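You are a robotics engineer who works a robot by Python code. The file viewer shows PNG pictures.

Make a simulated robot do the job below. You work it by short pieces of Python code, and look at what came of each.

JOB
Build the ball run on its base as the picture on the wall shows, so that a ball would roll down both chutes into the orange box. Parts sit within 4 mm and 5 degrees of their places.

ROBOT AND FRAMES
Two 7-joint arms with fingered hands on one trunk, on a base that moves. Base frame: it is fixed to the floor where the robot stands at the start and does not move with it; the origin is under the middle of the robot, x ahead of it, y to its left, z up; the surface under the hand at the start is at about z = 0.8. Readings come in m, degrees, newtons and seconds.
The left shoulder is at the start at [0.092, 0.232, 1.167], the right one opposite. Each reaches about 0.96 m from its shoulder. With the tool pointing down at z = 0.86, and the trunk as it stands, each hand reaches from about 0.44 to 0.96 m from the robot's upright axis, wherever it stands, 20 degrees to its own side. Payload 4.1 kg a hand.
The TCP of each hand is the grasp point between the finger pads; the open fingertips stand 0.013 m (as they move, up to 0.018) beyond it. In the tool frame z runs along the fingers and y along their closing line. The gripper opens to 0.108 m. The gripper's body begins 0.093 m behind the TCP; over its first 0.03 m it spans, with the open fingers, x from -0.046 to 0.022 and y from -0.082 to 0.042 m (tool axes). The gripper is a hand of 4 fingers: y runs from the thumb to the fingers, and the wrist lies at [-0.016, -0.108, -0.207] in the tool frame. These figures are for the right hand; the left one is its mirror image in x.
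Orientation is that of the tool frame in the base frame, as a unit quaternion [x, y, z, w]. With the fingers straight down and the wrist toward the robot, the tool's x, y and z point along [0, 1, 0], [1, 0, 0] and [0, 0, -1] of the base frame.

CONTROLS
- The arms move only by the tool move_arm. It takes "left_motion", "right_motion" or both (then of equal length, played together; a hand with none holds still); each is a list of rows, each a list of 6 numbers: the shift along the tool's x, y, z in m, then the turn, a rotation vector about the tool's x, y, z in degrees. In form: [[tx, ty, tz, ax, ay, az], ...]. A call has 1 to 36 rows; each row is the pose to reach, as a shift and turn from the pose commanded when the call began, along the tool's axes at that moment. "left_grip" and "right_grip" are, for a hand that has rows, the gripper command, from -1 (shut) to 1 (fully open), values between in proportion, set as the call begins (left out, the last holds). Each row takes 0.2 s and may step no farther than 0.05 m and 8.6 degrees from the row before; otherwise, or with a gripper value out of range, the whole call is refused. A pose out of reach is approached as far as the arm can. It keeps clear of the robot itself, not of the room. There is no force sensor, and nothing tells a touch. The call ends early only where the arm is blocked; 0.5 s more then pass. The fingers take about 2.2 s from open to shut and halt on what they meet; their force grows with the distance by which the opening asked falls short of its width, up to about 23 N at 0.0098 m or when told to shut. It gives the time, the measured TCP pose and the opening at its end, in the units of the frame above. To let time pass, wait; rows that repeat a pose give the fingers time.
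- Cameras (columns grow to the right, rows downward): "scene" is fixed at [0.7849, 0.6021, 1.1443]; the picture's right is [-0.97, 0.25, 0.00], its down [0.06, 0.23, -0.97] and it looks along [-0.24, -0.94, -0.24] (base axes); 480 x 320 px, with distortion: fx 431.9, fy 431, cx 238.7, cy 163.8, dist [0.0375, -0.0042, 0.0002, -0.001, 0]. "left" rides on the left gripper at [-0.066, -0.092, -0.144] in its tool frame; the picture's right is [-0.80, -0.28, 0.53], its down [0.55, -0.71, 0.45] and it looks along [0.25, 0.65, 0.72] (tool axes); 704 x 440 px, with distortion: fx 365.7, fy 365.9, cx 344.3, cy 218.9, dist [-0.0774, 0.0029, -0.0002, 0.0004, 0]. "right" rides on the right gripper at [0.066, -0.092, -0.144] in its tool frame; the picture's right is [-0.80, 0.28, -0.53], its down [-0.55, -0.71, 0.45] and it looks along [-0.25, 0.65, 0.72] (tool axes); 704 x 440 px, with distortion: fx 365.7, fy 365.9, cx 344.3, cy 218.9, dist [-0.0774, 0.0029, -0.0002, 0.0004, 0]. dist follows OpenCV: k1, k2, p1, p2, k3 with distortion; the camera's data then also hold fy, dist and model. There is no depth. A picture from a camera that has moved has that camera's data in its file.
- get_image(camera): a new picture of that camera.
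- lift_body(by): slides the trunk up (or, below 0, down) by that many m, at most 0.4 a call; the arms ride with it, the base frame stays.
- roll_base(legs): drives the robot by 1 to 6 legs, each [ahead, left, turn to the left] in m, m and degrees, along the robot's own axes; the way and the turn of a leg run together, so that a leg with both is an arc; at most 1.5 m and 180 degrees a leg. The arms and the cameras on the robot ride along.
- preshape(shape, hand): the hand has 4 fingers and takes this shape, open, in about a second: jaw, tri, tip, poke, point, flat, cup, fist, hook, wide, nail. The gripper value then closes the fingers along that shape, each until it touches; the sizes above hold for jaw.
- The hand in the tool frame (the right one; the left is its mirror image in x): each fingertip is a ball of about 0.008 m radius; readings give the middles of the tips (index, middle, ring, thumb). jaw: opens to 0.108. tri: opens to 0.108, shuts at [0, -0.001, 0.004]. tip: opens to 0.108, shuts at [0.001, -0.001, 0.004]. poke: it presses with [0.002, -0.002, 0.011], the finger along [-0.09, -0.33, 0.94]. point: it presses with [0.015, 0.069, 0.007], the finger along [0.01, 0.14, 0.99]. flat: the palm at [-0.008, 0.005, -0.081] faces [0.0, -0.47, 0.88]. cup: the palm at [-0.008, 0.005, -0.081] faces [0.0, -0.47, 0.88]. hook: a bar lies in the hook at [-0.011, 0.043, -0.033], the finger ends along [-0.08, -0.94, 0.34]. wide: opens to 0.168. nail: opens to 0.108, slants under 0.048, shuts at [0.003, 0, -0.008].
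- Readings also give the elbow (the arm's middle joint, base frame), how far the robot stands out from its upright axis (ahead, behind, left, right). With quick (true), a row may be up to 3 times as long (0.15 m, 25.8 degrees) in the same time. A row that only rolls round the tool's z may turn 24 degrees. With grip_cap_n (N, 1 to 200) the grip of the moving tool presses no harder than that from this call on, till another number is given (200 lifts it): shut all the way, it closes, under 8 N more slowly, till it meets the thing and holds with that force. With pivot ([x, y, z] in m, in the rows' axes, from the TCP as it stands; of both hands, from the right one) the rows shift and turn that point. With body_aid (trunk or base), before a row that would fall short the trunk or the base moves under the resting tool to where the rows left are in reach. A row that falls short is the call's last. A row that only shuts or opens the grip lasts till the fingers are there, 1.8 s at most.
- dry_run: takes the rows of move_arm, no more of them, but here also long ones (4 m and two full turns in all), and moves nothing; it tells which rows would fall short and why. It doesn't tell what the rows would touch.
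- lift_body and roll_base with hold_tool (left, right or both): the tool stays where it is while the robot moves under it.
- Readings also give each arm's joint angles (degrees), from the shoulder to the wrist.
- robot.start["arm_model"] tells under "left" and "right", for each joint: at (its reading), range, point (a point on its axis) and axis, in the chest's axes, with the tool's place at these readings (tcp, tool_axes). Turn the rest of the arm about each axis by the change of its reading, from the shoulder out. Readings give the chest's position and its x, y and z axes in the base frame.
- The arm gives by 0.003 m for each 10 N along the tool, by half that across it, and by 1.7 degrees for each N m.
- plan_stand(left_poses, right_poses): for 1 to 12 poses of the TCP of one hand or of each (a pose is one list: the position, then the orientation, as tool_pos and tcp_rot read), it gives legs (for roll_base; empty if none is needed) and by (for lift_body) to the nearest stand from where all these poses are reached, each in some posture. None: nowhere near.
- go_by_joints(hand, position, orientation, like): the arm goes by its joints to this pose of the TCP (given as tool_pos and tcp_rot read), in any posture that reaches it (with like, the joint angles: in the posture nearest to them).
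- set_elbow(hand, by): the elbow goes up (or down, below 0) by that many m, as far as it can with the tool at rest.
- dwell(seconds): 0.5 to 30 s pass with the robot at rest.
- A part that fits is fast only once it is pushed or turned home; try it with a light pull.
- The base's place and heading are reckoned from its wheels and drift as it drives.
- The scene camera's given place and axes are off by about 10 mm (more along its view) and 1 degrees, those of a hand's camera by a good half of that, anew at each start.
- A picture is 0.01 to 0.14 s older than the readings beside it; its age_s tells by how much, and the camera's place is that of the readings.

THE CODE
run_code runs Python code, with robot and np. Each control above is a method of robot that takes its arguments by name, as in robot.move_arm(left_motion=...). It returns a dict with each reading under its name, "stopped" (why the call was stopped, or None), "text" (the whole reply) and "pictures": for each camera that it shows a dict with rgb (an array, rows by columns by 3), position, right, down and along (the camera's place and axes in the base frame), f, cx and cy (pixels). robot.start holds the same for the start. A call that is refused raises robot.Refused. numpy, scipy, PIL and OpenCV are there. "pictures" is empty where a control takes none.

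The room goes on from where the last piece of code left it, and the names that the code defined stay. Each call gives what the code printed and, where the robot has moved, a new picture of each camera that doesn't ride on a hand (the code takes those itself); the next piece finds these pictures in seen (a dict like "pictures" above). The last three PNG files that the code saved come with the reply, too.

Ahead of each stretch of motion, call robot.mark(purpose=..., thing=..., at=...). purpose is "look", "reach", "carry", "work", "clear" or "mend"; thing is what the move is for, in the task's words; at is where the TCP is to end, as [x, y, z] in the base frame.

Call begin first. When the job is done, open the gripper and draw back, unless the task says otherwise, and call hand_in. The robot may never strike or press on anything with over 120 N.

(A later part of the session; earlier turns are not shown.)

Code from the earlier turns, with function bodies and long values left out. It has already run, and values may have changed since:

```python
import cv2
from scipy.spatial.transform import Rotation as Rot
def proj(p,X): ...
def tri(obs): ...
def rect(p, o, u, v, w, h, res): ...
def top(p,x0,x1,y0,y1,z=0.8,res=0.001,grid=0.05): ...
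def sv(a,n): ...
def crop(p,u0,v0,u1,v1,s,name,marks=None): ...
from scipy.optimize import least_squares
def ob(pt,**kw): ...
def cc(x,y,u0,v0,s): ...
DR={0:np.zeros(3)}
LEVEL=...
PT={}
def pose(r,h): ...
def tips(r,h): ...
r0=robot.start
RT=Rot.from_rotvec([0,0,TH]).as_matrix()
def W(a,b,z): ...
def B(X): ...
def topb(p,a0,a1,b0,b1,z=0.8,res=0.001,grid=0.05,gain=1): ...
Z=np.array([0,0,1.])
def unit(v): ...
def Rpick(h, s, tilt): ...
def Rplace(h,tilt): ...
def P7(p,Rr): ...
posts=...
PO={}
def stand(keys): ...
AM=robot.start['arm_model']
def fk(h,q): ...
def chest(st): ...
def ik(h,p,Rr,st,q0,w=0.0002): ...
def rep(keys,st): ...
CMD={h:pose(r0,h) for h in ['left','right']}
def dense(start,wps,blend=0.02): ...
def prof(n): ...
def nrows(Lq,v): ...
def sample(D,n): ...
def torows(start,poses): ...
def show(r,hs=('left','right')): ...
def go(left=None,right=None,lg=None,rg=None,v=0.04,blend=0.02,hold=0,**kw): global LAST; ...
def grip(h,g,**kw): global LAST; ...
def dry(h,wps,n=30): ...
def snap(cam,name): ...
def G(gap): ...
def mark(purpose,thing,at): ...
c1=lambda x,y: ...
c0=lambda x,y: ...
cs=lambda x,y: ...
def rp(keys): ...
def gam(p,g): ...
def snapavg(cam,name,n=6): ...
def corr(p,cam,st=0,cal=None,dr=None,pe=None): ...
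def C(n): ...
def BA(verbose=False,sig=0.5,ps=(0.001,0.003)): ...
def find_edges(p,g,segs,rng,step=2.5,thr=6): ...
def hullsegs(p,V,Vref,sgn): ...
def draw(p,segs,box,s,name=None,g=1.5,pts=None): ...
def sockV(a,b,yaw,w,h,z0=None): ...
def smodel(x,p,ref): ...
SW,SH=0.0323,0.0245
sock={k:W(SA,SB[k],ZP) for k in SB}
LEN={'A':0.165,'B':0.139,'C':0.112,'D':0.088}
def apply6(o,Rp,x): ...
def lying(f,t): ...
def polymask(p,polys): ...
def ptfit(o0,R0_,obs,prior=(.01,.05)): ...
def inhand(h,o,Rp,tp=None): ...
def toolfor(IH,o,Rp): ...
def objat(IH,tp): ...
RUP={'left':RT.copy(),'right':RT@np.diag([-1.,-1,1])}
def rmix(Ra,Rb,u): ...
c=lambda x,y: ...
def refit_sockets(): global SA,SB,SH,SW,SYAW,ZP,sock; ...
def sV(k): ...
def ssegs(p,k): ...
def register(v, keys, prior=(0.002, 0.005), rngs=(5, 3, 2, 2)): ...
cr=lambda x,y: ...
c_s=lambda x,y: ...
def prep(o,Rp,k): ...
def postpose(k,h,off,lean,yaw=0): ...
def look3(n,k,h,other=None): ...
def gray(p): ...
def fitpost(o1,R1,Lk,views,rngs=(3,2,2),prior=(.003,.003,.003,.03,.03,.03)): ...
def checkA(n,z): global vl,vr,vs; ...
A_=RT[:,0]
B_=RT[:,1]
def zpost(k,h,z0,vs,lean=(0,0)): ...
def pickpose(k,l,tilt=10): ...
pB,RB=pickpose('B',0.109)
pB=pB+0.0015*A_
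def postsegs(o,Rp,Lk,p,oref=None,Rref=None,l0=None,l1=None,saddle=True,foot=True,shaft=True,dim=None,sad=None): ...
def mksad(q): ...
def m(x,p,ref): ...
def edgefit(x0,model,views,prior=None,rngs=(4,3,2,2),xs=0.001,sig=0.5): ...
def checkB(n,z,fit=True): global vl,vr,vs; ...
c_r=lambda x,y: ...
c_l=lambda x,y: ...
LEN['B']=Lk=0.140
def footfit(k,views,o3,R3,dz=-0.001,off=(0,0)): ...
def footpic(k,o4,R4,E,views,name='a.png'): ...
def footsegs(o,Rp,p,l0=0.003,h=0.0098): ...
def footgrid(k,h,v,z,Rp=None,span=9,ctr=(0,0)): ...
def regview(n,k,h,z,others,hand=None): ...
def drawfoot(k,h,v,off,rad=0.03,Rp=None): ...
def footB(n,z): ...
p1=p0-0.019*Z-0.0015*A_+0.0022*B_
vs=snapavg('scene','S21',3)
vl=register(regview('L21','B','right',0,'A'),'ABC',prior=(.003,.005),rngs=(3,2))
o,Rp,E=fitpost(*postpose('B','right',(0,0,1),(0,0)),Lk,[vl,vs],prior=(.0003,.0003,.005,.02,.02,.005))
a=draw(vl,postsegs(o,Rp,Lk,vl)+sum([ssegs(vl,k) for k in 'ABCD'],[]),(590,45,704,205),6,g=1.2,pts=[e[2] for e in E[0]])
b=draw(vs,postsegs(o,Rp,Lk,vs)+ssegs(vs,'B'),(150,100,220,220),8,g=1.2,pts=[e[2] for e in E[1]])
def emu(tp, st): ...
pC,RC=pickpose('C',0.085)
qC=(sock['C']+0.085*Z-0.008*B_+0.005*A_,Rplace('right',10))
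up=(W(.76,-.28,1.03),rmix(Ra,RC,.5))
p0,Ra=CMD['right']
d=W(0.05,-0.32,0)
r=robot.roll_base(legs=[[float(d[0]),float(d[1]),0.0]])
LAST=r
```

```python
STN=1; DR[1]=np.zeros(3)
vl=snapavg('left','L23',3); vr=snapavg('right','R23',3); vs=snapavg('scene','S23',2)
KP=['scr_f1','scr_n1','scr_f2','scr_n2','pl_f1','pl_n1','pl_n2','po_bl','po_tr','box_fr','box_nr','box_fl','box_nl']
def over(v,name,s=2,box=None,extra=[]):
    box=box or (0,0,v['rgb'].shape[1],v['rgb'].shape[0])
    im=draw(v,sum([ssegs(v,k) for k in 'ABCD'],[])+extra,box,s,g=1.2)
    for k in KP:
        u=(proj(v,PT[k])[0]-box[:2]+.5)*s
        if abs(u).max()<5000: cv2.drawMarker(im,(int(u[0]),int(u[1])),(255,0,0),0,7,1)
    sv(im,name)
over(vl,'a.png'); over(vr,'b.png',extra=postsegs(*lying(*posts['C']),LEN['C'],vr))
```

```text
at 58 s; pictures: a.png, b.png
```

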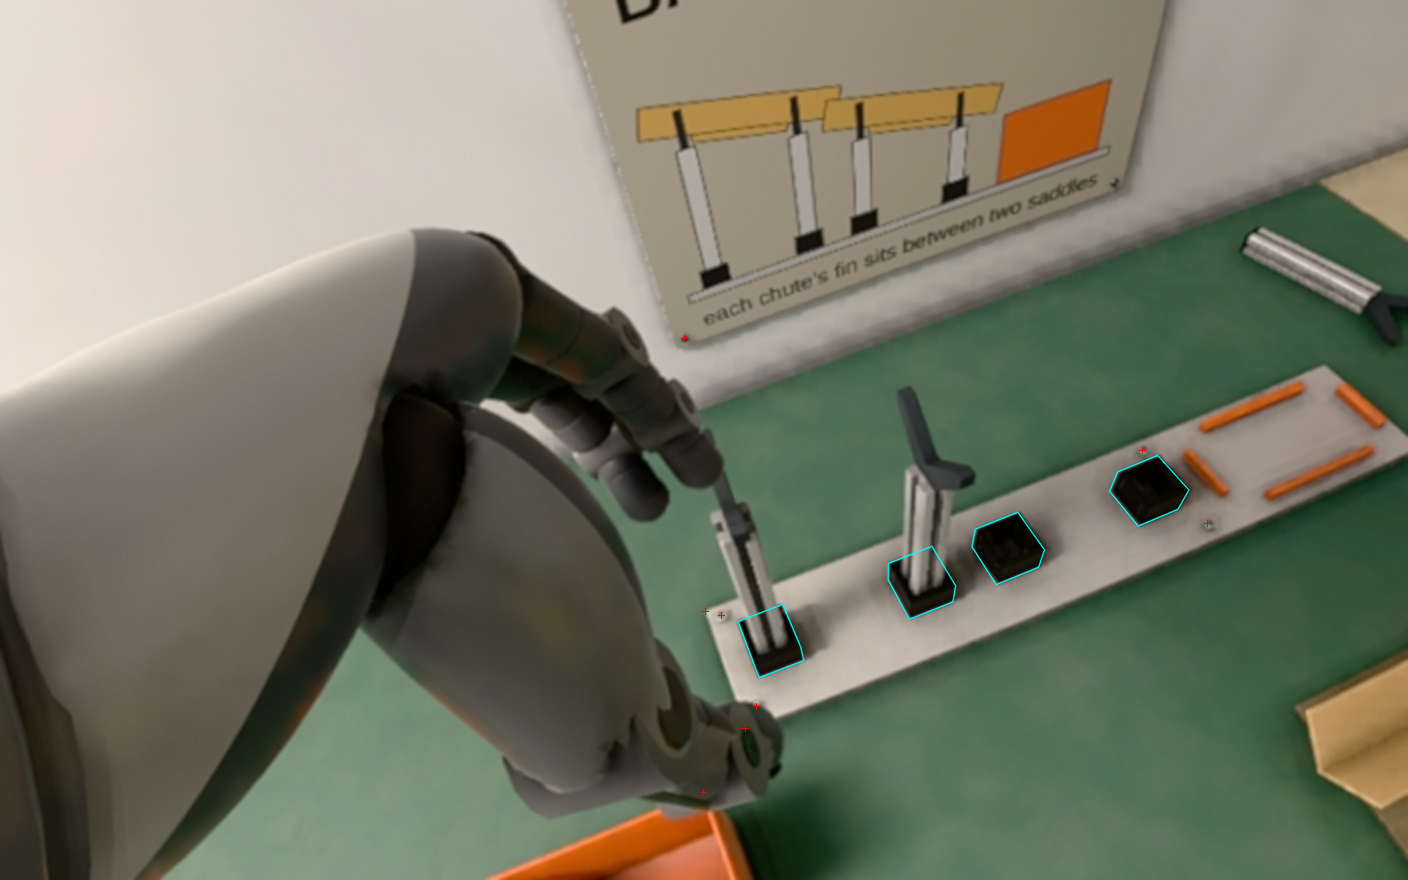

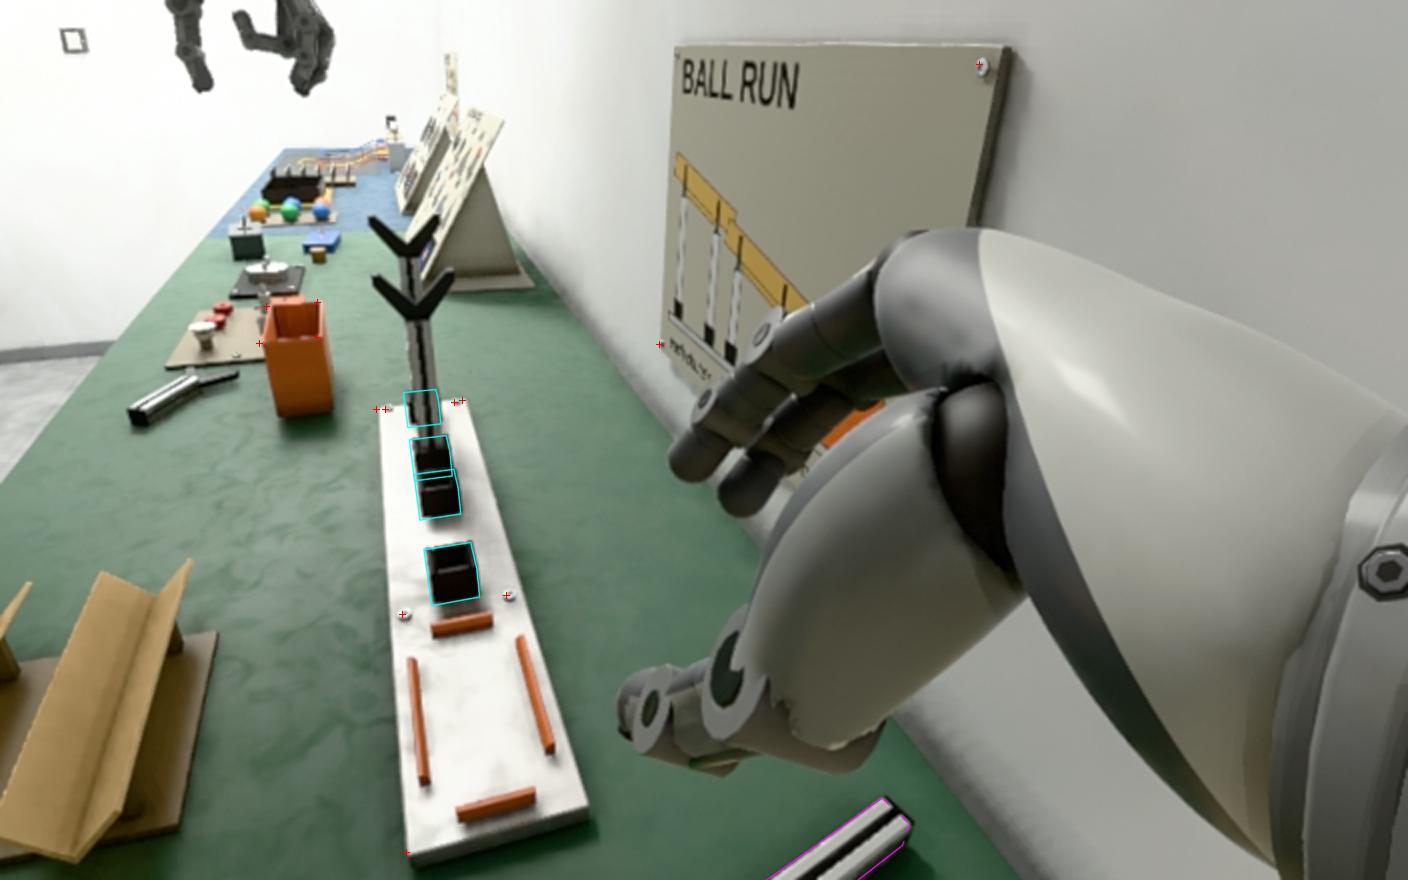

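```python
h2=lambda x,y:cc(x,y,0,0,2)
aw=B(PT['po_bl'])[0]+0.001
sv(rect(vl,W(aw,-0.025,1.10),-B_,-Z,0.44,0.24,0.0003),'a.png')
crop(vr,180,190,310,440,5,'b.png',proj(vr,[PT[k] for k in KP]))
crop(vl,540,160,704,290,8,'c.png',proj(vl,[PT[k] for k in KP]))
```

```text
at 58 s; pictures: a.png, b.png, c.png
```

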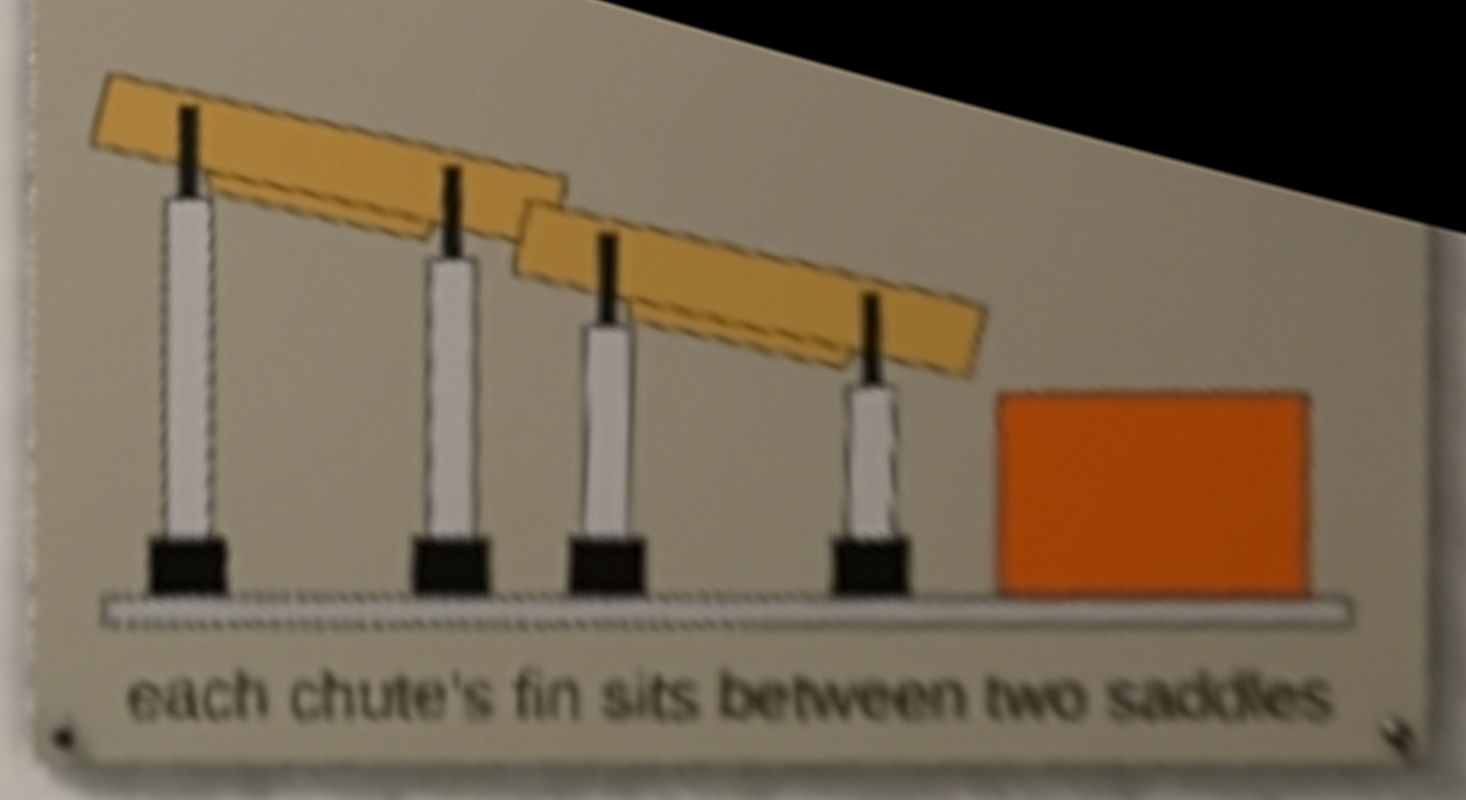

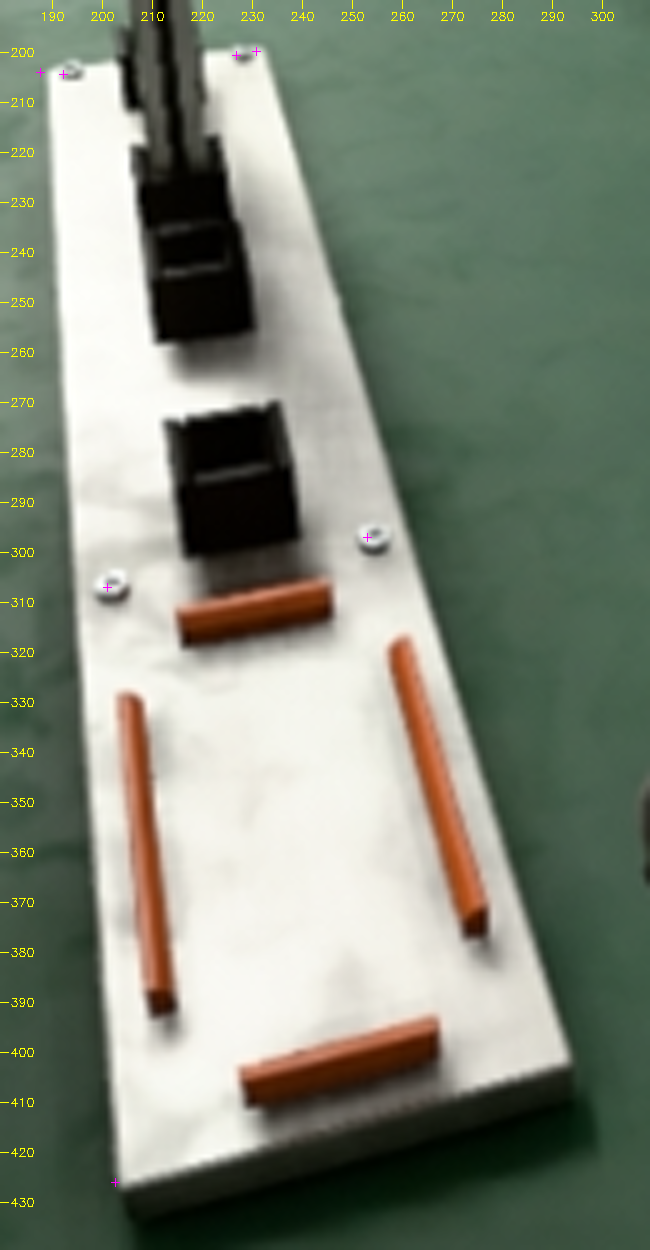

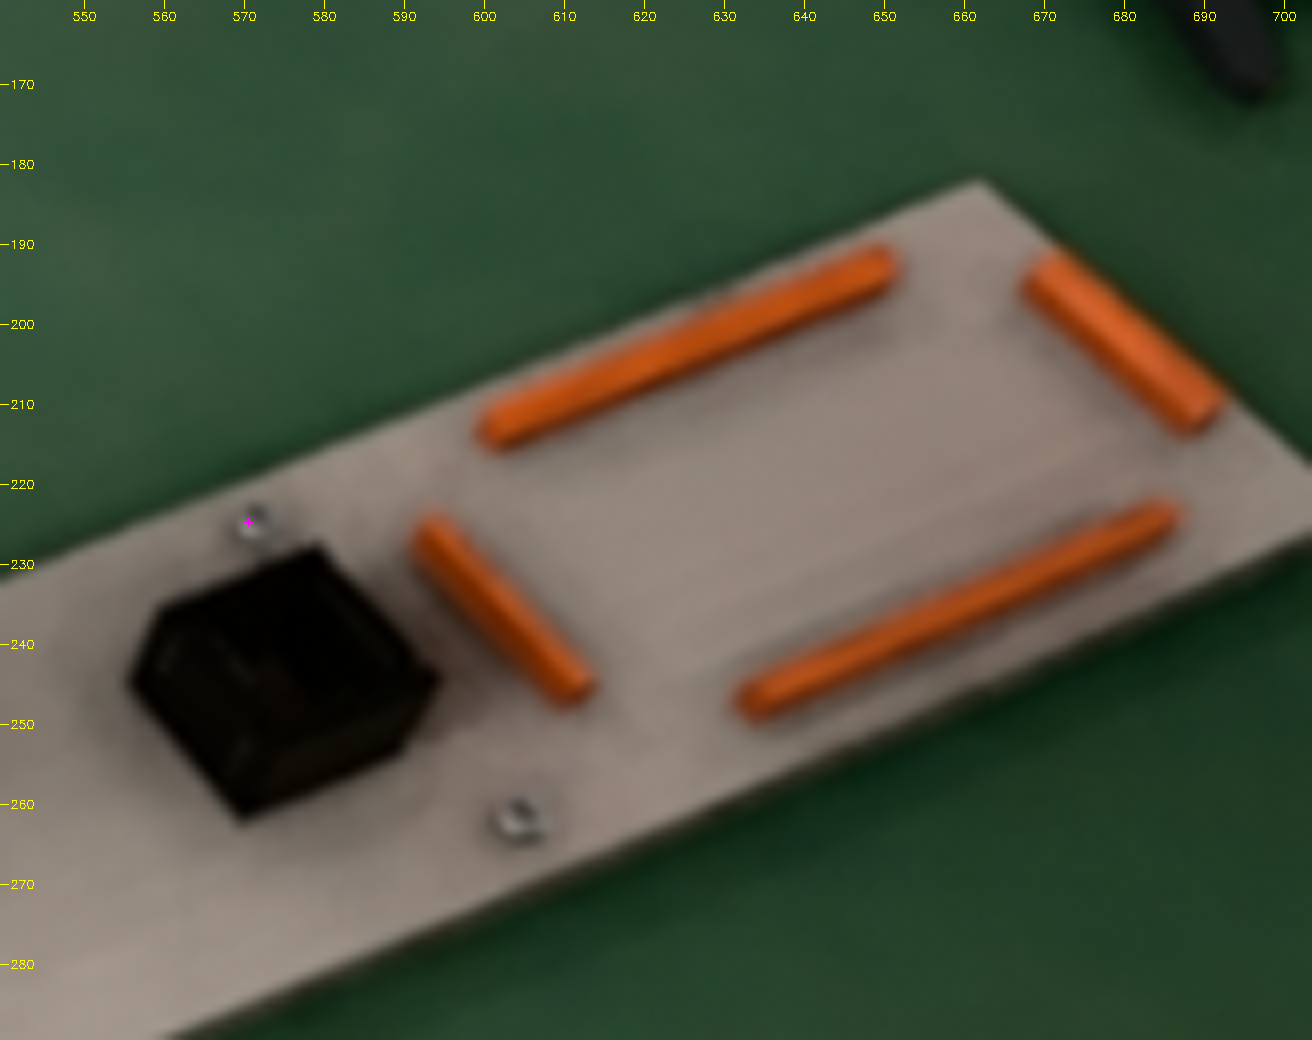

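```python
cb=lambda x,y:cc(x,y,180,190,5); cl=lambda x,y:cc(x,y,540,160,8)
ob('scr_f2',R23=cb(375,536),L23=cl(256,521)); ob('scr_n2',R23=cb(112,584),L23=cl(521,815))
ob('scr_f1',R23=cb(244,55),L23=h2(722,615)); ob('scr_n1',R23=cb(72,70))
ob('pl_n2',R23=cb(120,1190)); ob('pl_f2',R23=cb(573,1063),L23=cl(980,177)); ob('pl_f1',R23=cb(264,46),L23=h2(707,611))
ob('po_tr',R23=h2(983,66)); ob('po_bl',L23=h2(685,340))
ob('po_br',L23=h2(1115,183),R10=h2(1062,691),L13=h2(1348,61),S0=cc(675,760,40,40,7))
ob('po_bl',L13=h2(998,181),R13=h2(784,331)); ob('scr_f1',L13=h2(1083,408),R13=h2(710,738)); ob('scr_n1',L13=h2(1141,474))
LEVEL[1].append('pl_f2')
BA(True); rp(['scr_f1','scr_f2','scr_n2','pl_n2','pl_f2','po_bl','po_br','po_tr'])
refit_sockets()
def drift(p,Rr):
    d=DR[STN]; Rz=Rot.from_rotvec([0,0,d[2]]).as_matrix(); return Rz@p+np.array([d[0],d[1],0]),Rz@Rr
def pose(r,h): return drift(np.array(r[h+'_tool_pos']),Rot.from_quat(r[h+'_tcp_rot']).as_matrix())
def rebase(prev,new,dprev,dnew):
    # carry the commanded poses along with the base
    def T(r,d):
        x,y,t=r['robot x, y, heading']; Rz=Rot.from_rotvec([0,0,d[2]]).as_matrix()
        return Rz@np.array([x,y,0])+np.array([d[0],d[1],0]),Rz@Rot.from_euler('z',t,degrees=True).as_matrix()
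    (a,Ra),(b,Rb)=T(prev,dprev),T(new,dnew)
    for h in CMD: CMD[h]=(Rb@Ra.T@(CMD[h][0]-a)+b,Rb@Ra.T@CMD[h][1])
rebase(r0,LAST,DR[0],DR[1]); show(LAST)
```

```text
cost 38.2 {'scene': ([-4.3, 1.2, 5.7], [0.84, 0.09, 0.04]), 'left': ([-5.4, -0.8, -3.3], [-0.0, 0.28, -0.32]), 'right': ([1.5, 1.7, -8.1], [-0.32, -0.47, -0.34])}
  R0 [ 0.7  0.3 -0.4] [-0.03  0.01 -0.05]
  L0 [-1.  -0.1 -0.3] [ 0.04 -0.07 -0.03]
  L1 [0.4 1.1 0.6] [-0.16 -0.01  0.  ]
  L2 [-0.9 -0.3 -0.2] [ 0.09 -0.11  0.08]
  L5 [ 0.6 -0.6 -0.3] [-0.01  0.22 -0.1 ]
  R23 [-0.2 -0.2 -0.1] [-0.03 -0.02 -0.08]
  L23 [0.1 0.1 0.4] [ 0.04 -0.11  0.06]
  L13 [ 0.4 -0.1 -0.2] [-0.01  0.18 -0.08]
  R13 [-0.2 -0.   0.2] [-0.   -0.02  0.06]
  R10 [-0.2 -0.   0.1] [ 0.01 -0.05  0.01]
drift 1 [-1. -1.] 0.1
scr_f1 [0.7984 0.0055 0.8148] {'S0': [-0.1, -0.6], 'R0': [0.8, 0.3], 'L0': [-0.1, -0.1], 'L1': [-0.1, 0.2], 'L2': [0.3, 0.3], 'L5': [-0.0, -0.2], 'R23': [0.0, -0.5], 'L23': [0.4, 0.1], 'L13': [-0.1, -0.2], 'R13': [-0.1, -0.1]}
scr_f2 [ 0.7988 -0.3282  0.8145] {'S0': [-0.2, -0.5], 'R0': [0.2, -0.3], 'L5': [0.0, -0.0], 'R23': [-0.2, 0.2], 'L23': [0.0, 0.1]}
scr_n2 [ 0.7291 -0.3286  0.8145] {'S0': [-0.2, -0.4], 'R0': [0.0, -0.2], 'L5': [0.3, 0.2], 'R23': [0.1, 0.3], 'L23': [-0.3, 0.0]}
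pl_n2 [ 0.7199 -0.503   0.8112] {'S0': [0.0, 0.4], 'R0': [0.2, 0.4], 'R23': [0.0, -0.4]}
pl_f2 [ 0.8092 -0.503   0.8115] {'R23': [0.0, 0.1], 'L23': [-0.1, 0.1]}
po_bl [ 1.011  -0.0436  0.8799] {'S0': [0.1, 0.2], 'R0': [-0.2, -0.4], 'L0': [0.1, -0.2], 'L23': [0.2, -0.4], 'L13': [-0.1, 0.3], 'R13': [0.1, 0.1]}
po_br [ 1.0111 -0.4422  0.8805] {'L23': [-0.1, -0.2], 'R10': [-0.1, -0.0], 'L13': [0.0, -0.1], 'S0': [0.3, 0.2]}
po_tr [ 1.0115 -0.4437  1.1607] {'S0': [0.2, -0.1], 'R0': [-0.2, 0.2], 'L5': [-0.1, -0.1], 'R23': [0.0, -0.2]}
edges [(158, 0.08), (39, 0.22)]
sockets [ 0.7636  0.0323  0.0246 -0.0198 -0.1291 -0.1939 -0.3042  0.0022] 0.8113
t 58.2 stopped: None
left at [6.5080e-01 1.0000e-04 1.1303e+00] err mm [-4.6 13.2  0.3] deg [-0.19  0.25  0.34] gap 0.06 q [83.5, 55.7, -54.4, 105.4, 85.2, -67.3, 54.4] elb [0.26 0.25 1.21]
right at [ 0.813  -0.6     1.0342] err mm [-1.3 13.5  4.2] deg [-0.03 -0.09  0.12] gap 0.0543 q [29.7, 66.9, 14.4, 68.0, 116.9, -92.8, -21.9] elb [ 0.49 -0.77  1.04]
at 58 s; pictures: none, as the robot has not moved
```

```python
def resync(h,err_mm,err_deg=(0,0,0)):
    p,Rr=pose(LAST,h); CMD[h]=(p-W(*err_mm)*1e-3,Rot.from_rotvec(-RT@np.radians(err_deg)).as_matrix()@Rr)
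resync('left',(-1.7,1.0,0.6),(-0.03,0.25,-0.02)); resync('right',(-1.3,-0.2,2.0),(0.04,-0.18,-0.23))
Lk=LEN['C']=0.113
vr=C('R23'); vr['kw']=dict(saddle=False)
pC,RC=pickpose('C',0.085)
dry('right',[(pC+0.08*Z,RC),(pC,RC)])
mark('reach','third post',pC)
r=go(right=[(pC+0.07*Z,RC)],v=0.04,hold=1)
v=snapavg('right','R24',2)
draw(v,postsegs(*lying(*posts['C']),Lk,v),(0,0,704,440),2,'a.png',g=1.2)
```

```text
every row is in reach
right fingertips at the last pose, as now bent (base frame): [[0.579, -0.839, 0.81], [0.597, -0.842, 0.813], [0.596, -0.885, 0.881], [0.58, -0.911, 0.814]]
t 61.4 stopped: None
right at [ 0.875  -0.5841  0.8874] err mm [ 1.5 -5.1  0.1] deg [ 0.17 -0.44 -0.19] gap 0.0543 q [40.7, 58.5, -4.5, 64.6, 90.4, -97.4, -82.3] elb [ 0.54 -0.71  1.03]
at 61 s; pictures: scene, a.png
```

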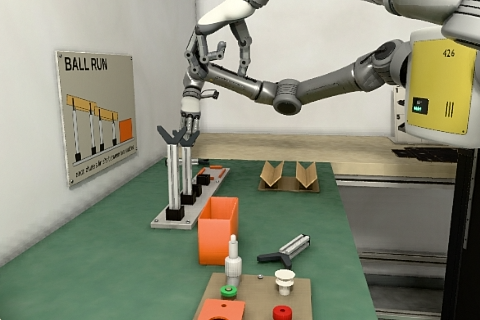

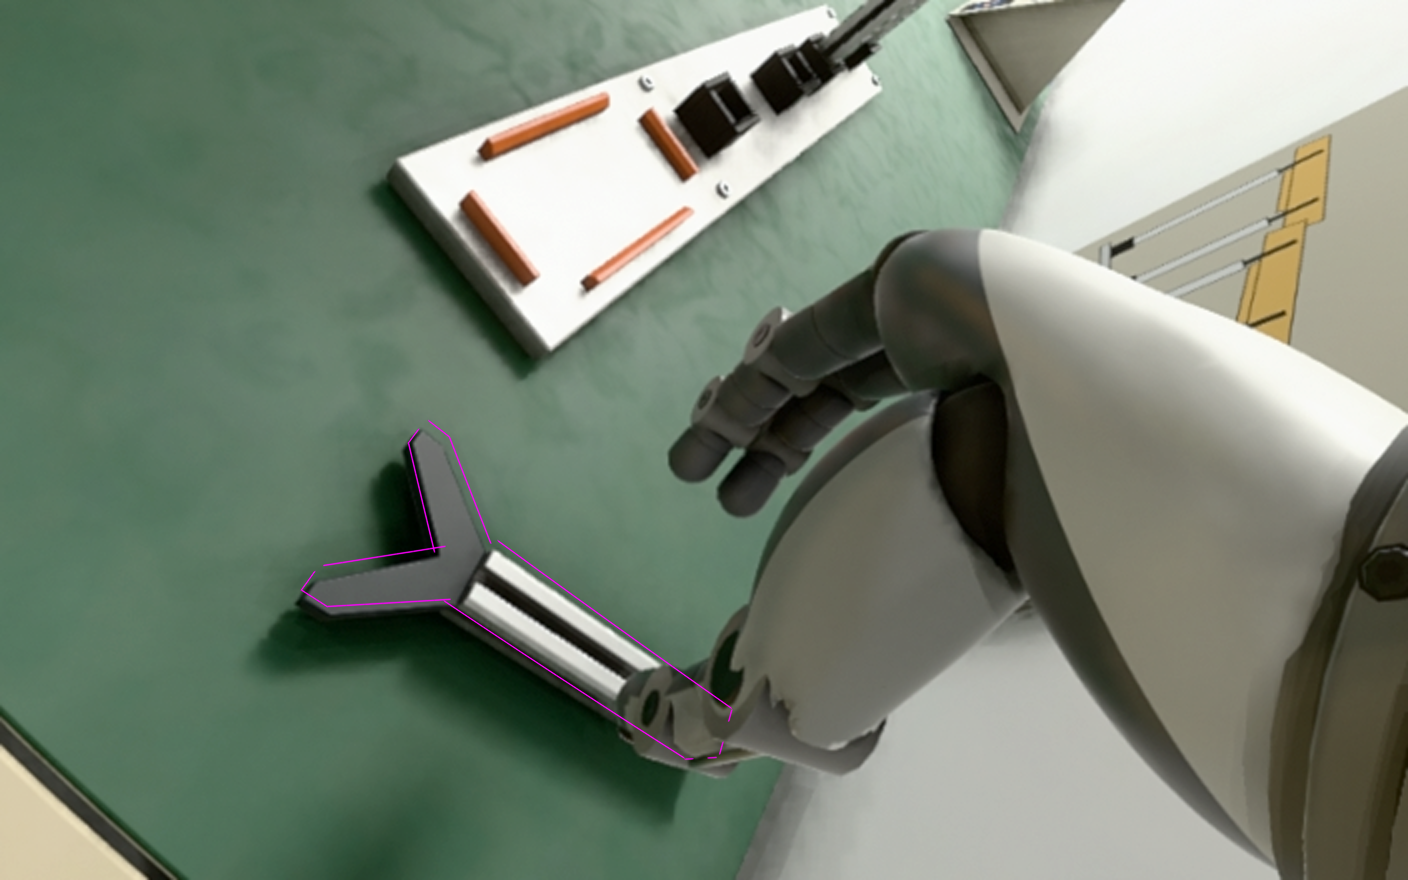

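```python
resync('right',(-0.5,0,1.0))
MOPEN=[[(305,335),(355,325),(375,290),(480,180),(704,190),(704,440),(480,440),(480,360),(448,350),(425,392),(365,395),(305,375)]]
v['mask']=polymask(v,MOPEN)
o0,R0_=lying(*posts['C']); o0=o0-0.004*RC[:,1]
oC,RpC,E=fitpost(o0,R0_,Lk,[v],prior=(.003,.003,.0001,.0005,.0005,.02)); posts['C']=(oC,oC+Lk*RpC[:,2]); print(B(posts['C']).round(4))
draw(v,postsegs(oC,RpC,Lk,v),(130,190,400,400),4,'a.png',g=1.2,pts=[e[2] for e in E[0]])
pC,RC=pickpose('C',0.085)
mark('reach','third post',pC)
r=go(right=[(pC,RC)],v=0.025)
v=snapavg('right','R25',2)
draw(v,postsegs(oC,RpC,Lk,v),(140,130,520,440),3,'b.png',g=1.2)
```

```text
edges [(138, 0.35)]
[[ 0.9576 -0.5645  0.811 ]
 [ 0.8483 -0.5934  0.811 ]]
t 62.9 stopped: None
right at [ 0.8743 -0.5791  0.8168] err mm [-0.1  3.3 -0.5] deg [-0.09  0.33 -0.2 ] gap 0.0543 q [38.9, 54.7, -6.5, 59.3, 87.9, -94.1, -89.2] elb [ 0.53 -0.69  1.01]
at 63 s; pictures: scene, a.png, b.png
```

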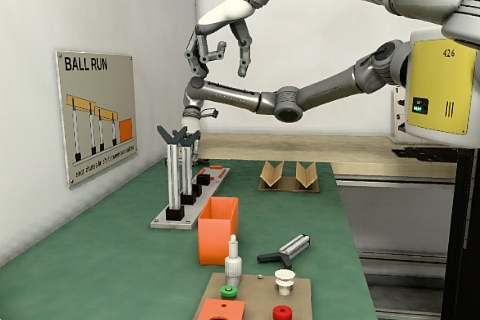

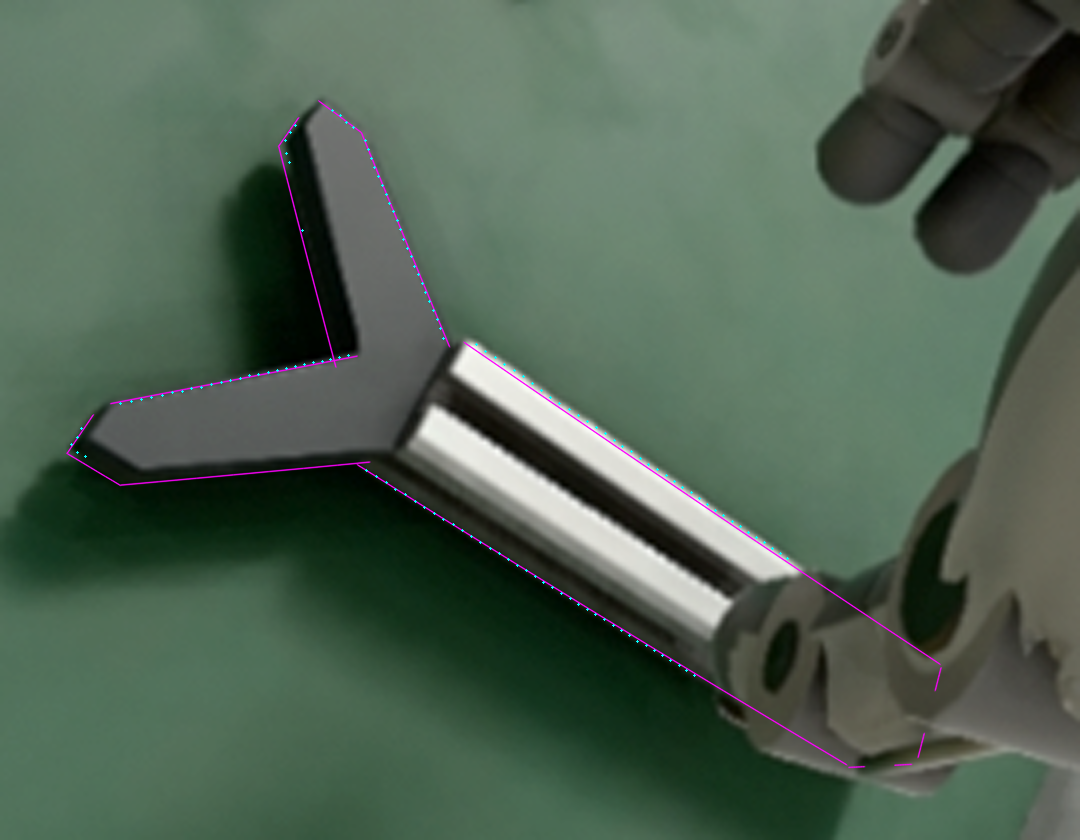

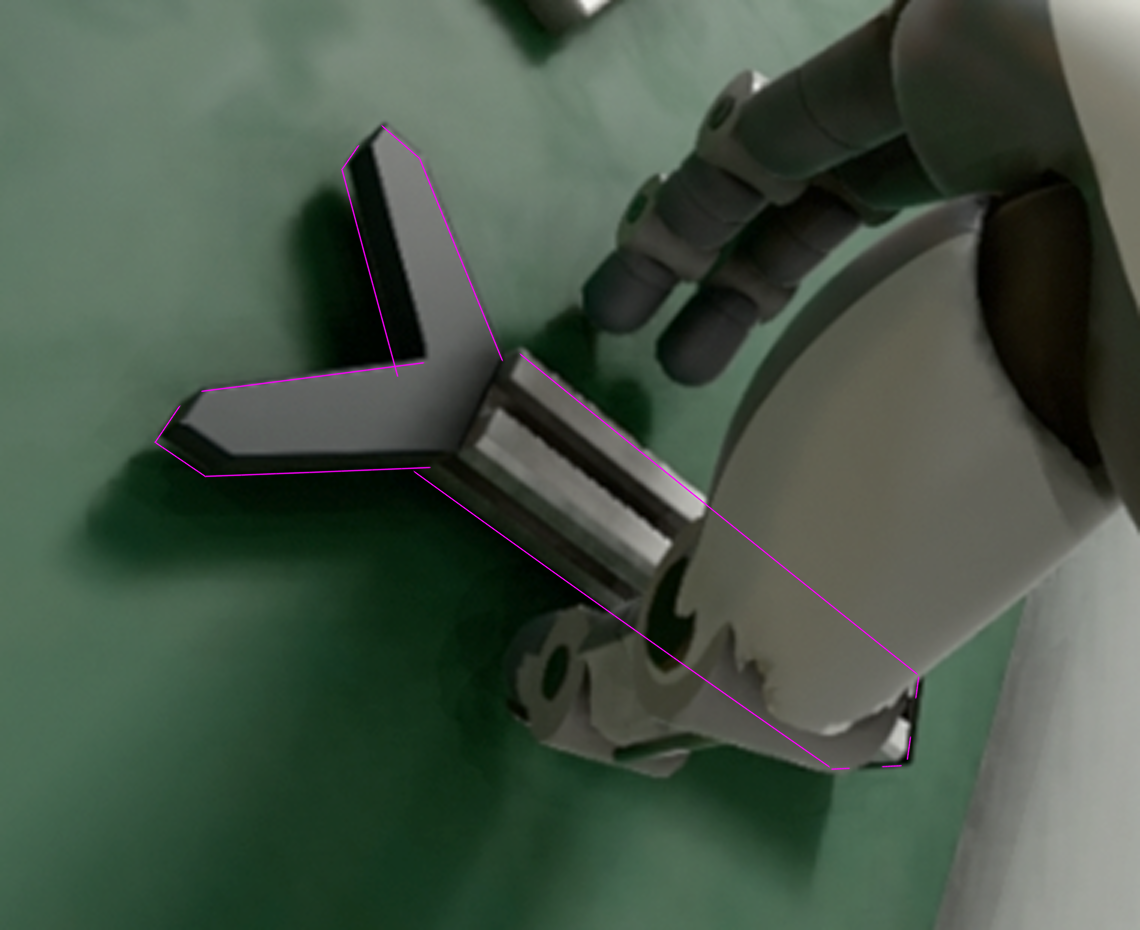

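```python
r=robot.move_arm(right_motion=[[0]*6]*3,right_grip=-1,grip_cap_n=10); LAST=r; show(r,['right']); print(r['right_fingertips'])
v=snapavg('right','R26',3)
draw(v,postsegs(oC,RpC,Lk,v),(140,130,520,440),3,'b.png',g=1.2)
```

```text
t 65.8 stopped: None
right at [ 0.8738 -0.5805  0.8175] err mm [-0.6  1.9  0.2] deg [-0.09  0.33 -0.2 ] gap 0.0136 q [38.9, 54.7, -6.5, 59.4, 87.9, -94.1, -89.2] elb [ 0.53 -0.69  1.01]
[[0.0091, 0.0121, 0.005], [-0.0105, 0.012, 0.0039], [-0.027, -0.0061, -0.0684], [-0.0005, -0.0198, 0.0026]]
at 66 s; pictures: scene, b.png
```

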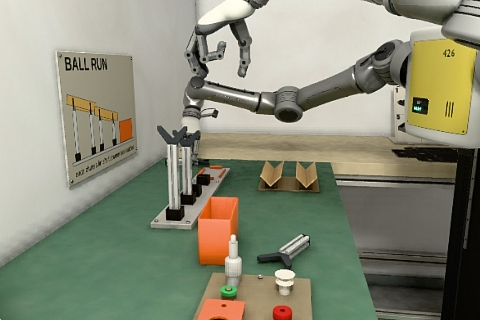

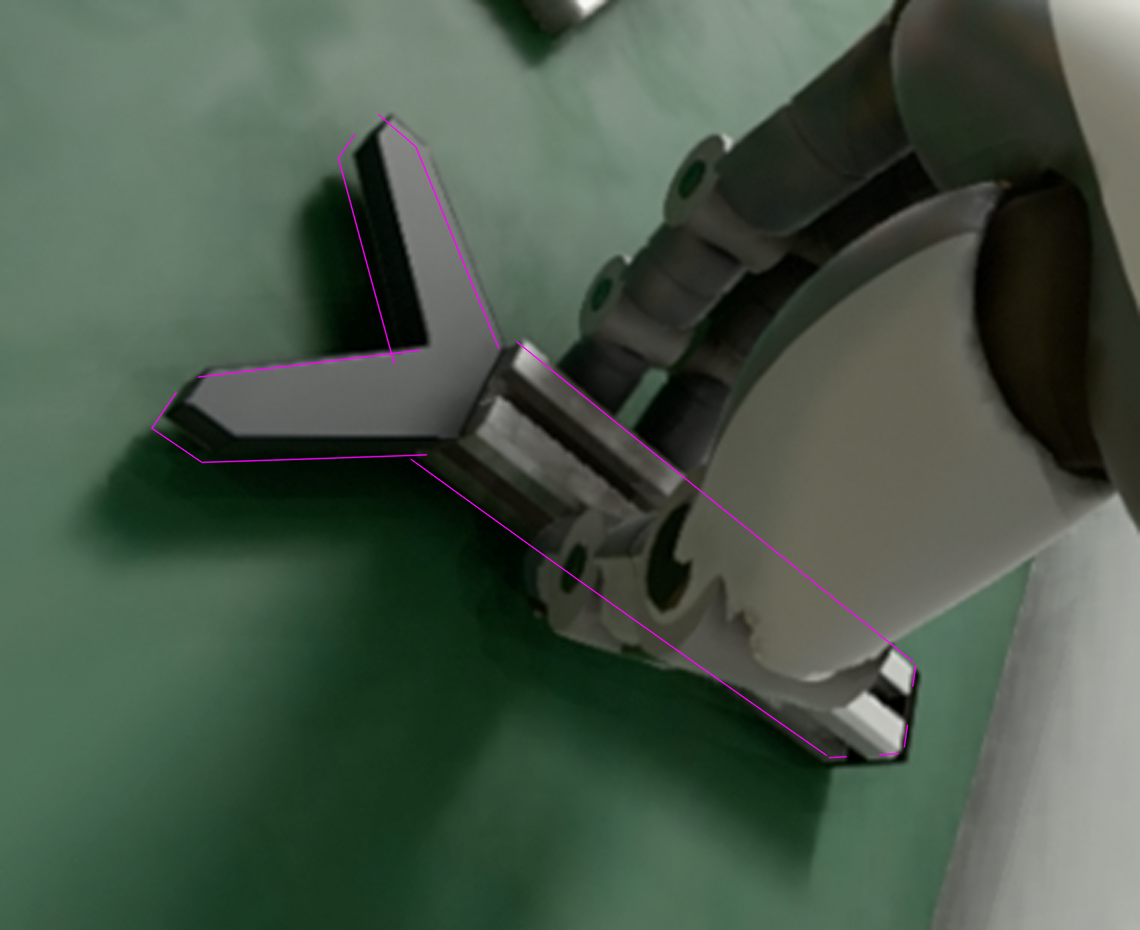

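```python
v['mask']=polymask(v,[[(312,310),(335,292),(362,296),(380,262),(480,180),(704,190),(704,440),(640,440),(505,295),(437,345),(425,366),(395,366),(316,340)]])
o1,R1=lying(oC-0.0005*RC[:,1],oC+Lk*RpC[:,2]+0.0012*RC[:,1])
oC,RpC,E=fitpost(o1,R1,Lk,[v],prior=(.003,.003,.0003,.002,.002,.02))
IH=inhand('right',oC,RpC,pose(LAST,'right')); print(IH[0].round(4))
draw(v,postsegs(oC,RpC,Lk,v),(170,150,480,410),3,'c.png',pts=[e[2] for e in E[0]])
hov=toolfor(IH,sock['C']+(SH+0.005)*Z+0.001*A_,RUP['right'])
p0,Ra=CMD['right']
wps=[(p0+0.06*Z,Ra),(W(.82,-.44,.95),rmix(Ra,hov[1],.55)),(hov[0]+0.025*Z-B_*0.03,hov[1]),hov]
for tp in sample(dense(CMD['right'],wps),12): print(B(tp[0]).round(3),B(objat(IH,tp)[0]).round(3))
dry('right',wps)
```

```text
edges [(137, 0.39)]
[-0.0836 -0.0067  0.021 ]
[ 0.874 -0.582  0.835] [ 0.959 -0.567  0.829]
[ 0.873 -0.577  0.876] [ 0.958 -0.564  0.868]
[ 0.861 -0.548  0.895] [ 0.945 -0.546  0.874]
[ 0.85  -0.518  0.91 ] [ 0.929 -0.526  0.876]
[ 0.838 -0.487  0.926] [ 0.908 -0.502  0.878]
[ 0.826 -0.457  0.942] [ 0.885 -0.475  0.881]
[ 0.814 -0.415  0.95 ] [ 0.859 -0.433  0.878]
[ 0.801 -0.36   0.951] [ 0.83  -0.375  0.871]
[ 0.788 -0.305  0.951] [ 0.802 -0.312  0.866]
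[ 0.775 -0.25   0.951] [ 0.774 -0.247  0.865]
[ 0.771 -0.214  0.937] [ 0.765 -0.207  0.851]
[ 0.771 -0.201  0.927] [ 0.765 -0.194  0.841]
every row is in reach
right fingertips at the last pose, as now bent (base frame): [[0.647, -0.479, 0.936], [0.646, -0.483, 0.917], [0.6, -0.545, 0.912], [0.617, -0.47, 0.926]]
at 66 s; pictures: scene, c.png
```

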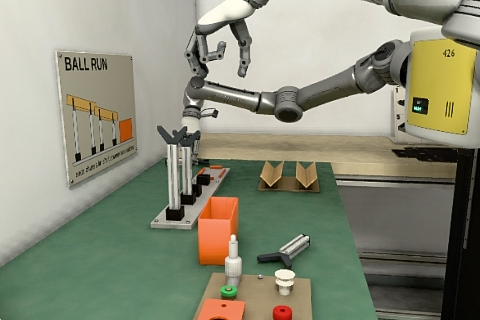

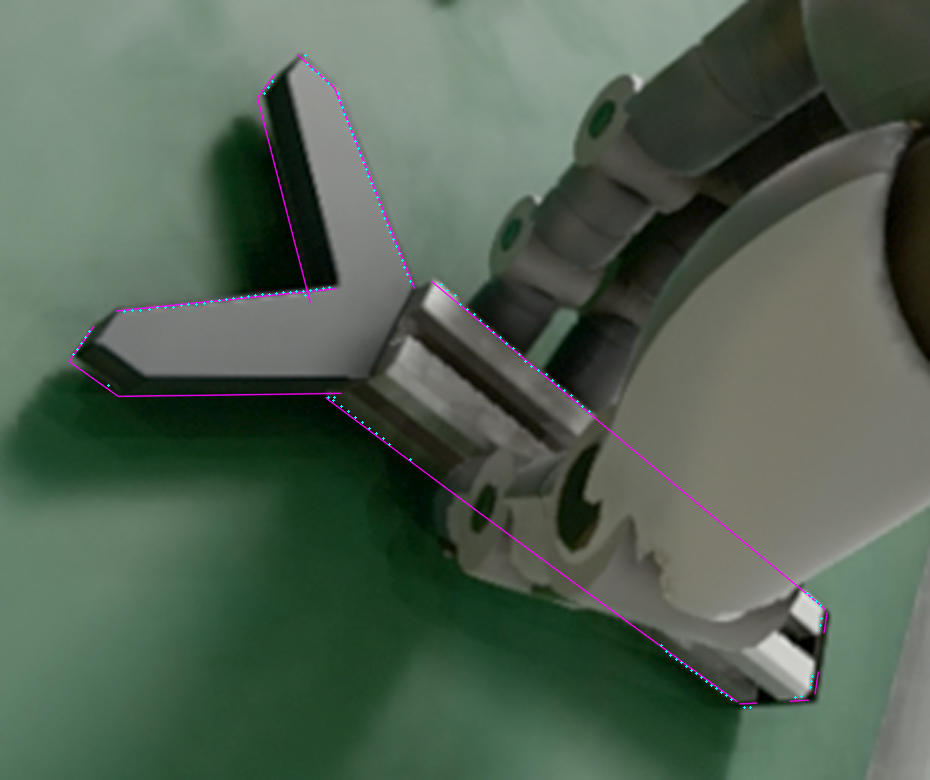

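```python
def sim(h,wps,n=10,r=None):
    r=LAST if r is None else r; c=B(r['chest position']); st=(c[0]-0.005,c[1]+0.001,r['robot x, y, heading'][2],c[2]-1.143); q=np.array(r[h+'_joint angles'])
    for tp in sample(dense(CMD[h],wps),n):
        q,ep,er,pts=ik(h,tp[0],tp[1],st,q); print(q.round(0),'e %.3f'%ep,'elb',B(pts[3]).round(2),'wr',B(pts[5]).round(2))
sim('right',wps+[(hov[0]-0.03*Z,hov[1])],12)
```

```text
[ 41.  55.  -7.  58.  88. -95. -89.] e 0.000 elb [ 0.54 -0.69  1.02] wr [ 0.88 -0.69  1.04]
[ 42.  57.  -6.  60.  90. -98. -84.] e 0.000 elb [ 0.54 -0.69  1.03] wr [ 0.88 -0.69  1.08]
[ 42.  56.  -2.  61.  95. -98. -69.] e 0.000 elb [ 0.54 -0.69  1.03] wr [ 0.88 -0.69  1.08]
[ 39.  54.   2.  65. 100. -94. -53.] e 0.000 elb [ 0.53 -0.69  1.01] wr [ 0.87 -0.68  1.07]
[ 35.  53.   5.  71. 104. -88. -37.] e 0.000 elb [ 0.52 -0.7   0.99] wr [ 0.86 -0.68  1.06]
[ 29.  51.   8.  80. 105. -79. -20.] e 0.000 elb [ 0.5  -0.71  0.96] wr [ 0.83 -0.66  1.05]
[ 24.  47.   9.  91. 101. -67.  -1.] e 0.000 elb [ 0.47 -0.7   0.93] wr [ 0.79 -0.62  1.03]
[ 20.  40.   7. 102.  89. -55.  20.] e 0.000 elb [ 0.45 -0.68  0.89] wr [ 0.75 -0.57  1.  ]
[ 18.  28.   5. 110.  67. -51.  43.] e 0.000 elb [ 0.42 -0.62  0.84] wr [ 0.71 -0.51  0.98]
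[ 18.  12.   4. 114.  45. -53.  60.] e 0.000 elb [ 0.38 -0.53  0.8 ] wr [ 0.67 -0.44  0.97]
[ 17.   8.   2. 110.  41. -49.  58.] e 0.000 elb [ 0.37 -0.5   0.79] wr [ 0.66 -0.41  0.93]
[ 16.   7.   2. 108.  42. -47.  56.] e 0.000 elb [ 0.36 -0.5   0.79] wr [ 0.66 -0.41  0.91]
at 66 s; pictures: none, as the robot has not moved
```

```python
def simq(h,start,wps,q,st,n=16,every=1):
    out=[]
    for i,tp in enumerate(sample(dense(start,wps),n)):
        q,ep,er,pts=ik(h,tp[0],tp[1],st,q); out.append(q)
        if i%every==every-1: print(q.round(0),'e %.3f'%ep,'elb',B(pts[3]).round(2),'wr',B(pts[5]).round(2))
    return q
hB=(W(.772,-.137,.9515),Rplace('right',10))
print('B check (real: 6 60 1 103 101 -28 46)')
simq('right',(pB,RB),[(pB+0.055*Z,RB),(W(.81,-.205,.96),rmix(RB,hB[1],.55)),hB],np.array([40.3,63.1,-43.3,82.9,41.5,-61.1,41.7]),(0,0,0,0),16,8)
c=B(LAST['chest position']); st1=(c[0]-0.005,c[1]+0.001,-0.1,0)
def ik_elbow(h,tp,st,q0,ez):
    c,Rc=chest(st); pc=Rc.T@(tp[0]-c); Rcc=Rc.T@tp[1]; rg=np.array(AM[h]['range'])
    def f(q):
        a,b,pts=fk(h,q); return np.concatenate([(a-pc)*10,Rot.from_matrix(b@Rcc.T).as_rotvec(),[(pts[3][2]+c[2]-ez)*1.0],1e-5*(q-q0)])
    s=least_squares(f,np.clip(q0,rg[:,0]+4,rg[:,1]-4),bounds=(rg[:,0]+3,rg[:,1]-3),x_scale=30); return s.x,np.abs(s.fun[:7]).max()
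for ez in(1.10,1.16,1.22):
    q,e=ik_elbow('right',(p0+0.06*Z,Ra),st1,np.array(LAST['right_joint angles']),ez); print('ez',ez,q.round(0),round(e,4))
    simq('right',(p0+0.06*Z,Ra),wps[1:]+[(hov[0]-0.03*Z,hov[1])],q,st1,16,4)
```

```text
B check (real: 6 60 1 103 101 -28 46)
[ 25.  76. -18.  96.  77. -49.  46.] e 0.000 elb [ 0.41 -0.48  1.07] wr [ 0.72 -0.34  1.11]
[  6.  58.   2. 102. 101. -29.  44.] e 0.000 elb [ 0.34 -0.47  0.95] wr [ 0.66 -0.34  0.97]
ez 1.1 [ 49.  69. -36.  60. 113. -83. -89.] 0.0
[ 48.  69. -33.  61. 126. -80. -65.] e 0.000 elb [ 0.54 -0.73  1.1 ] wr [ 0.88 -0.69  1.07]
[ 37.  74. -31.  79. 144. -53. -33.] e 0.000 elb [ 0.5  -0.77  1.09] wr [ 0.82 -0.65  1.04]
[ 43.  75. -51. 104. 159.  -2.  -8.] e 0.000 elb [ 0.51 -0.76  1.1 ] wr [ 0.71 -0.51  0.98]
[ 47.  62. -61. 106. 156.  22.   2.] e 0.000 elb [ 0.54 -0.7   1.05] wr [ 0.66 -0.41  0.91]
ez 1.16 [ 64.  74. -69.  58. 134. -74. -97.] 0.0
[ 63.  74. -67.  57. 148. -73. -76.] e 0.000 elb [ 0.55 -0.72  1.16] wr [ 0.88 -0.69  1.07]
[ 50.  79. -53.  76. 161. -50. -44.] e 0.000 elb [ 0.51 -0.77  1.14] wr [ 0.82 -0.65  1.04]
[ 43.  75. -51. 104. 161.  -2. -10.] e 0.000 elb [ 0.51 -0.76  1.1 ] wr [ 0.71 -0.51  0.98]
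[ 47.  62. -61. 106. 156.  22.   2.] e 0.000 elb [ 0.54 -0.7   1.05] wr [ 0.66 -0.41  0.91]
ez 1.22 [  83.   71. -109.   52.  161.  -69. -110.] 0.0061
[ 73.  74. -86.  54. 161. -71. -83.] e 0.000 elb [ 0.56 -0.71  1.19] wr [ 0.88 -0.69  1.07]
[ 50.  79. -53.  76. 161. -50. -44.] e 0.000 elb [ 0.51 -0.77  1.14] wr [ 0.82 -0.65  1.04]
[ 43.  75. -51. 104. 161.  -2. -10.] e 0.000 elb [ 0.51 -0.76  1.1 ] wr [ 0.71 -0.51  0.98]
[ 47.  62. -61. 106. 156.  22.   2.] e 0.000 elb [ 0.54 -0.7   1.05] wr [ 0.66 -0.41  0.91]
at 66 s; pictures: none, as the robot has not moved
```

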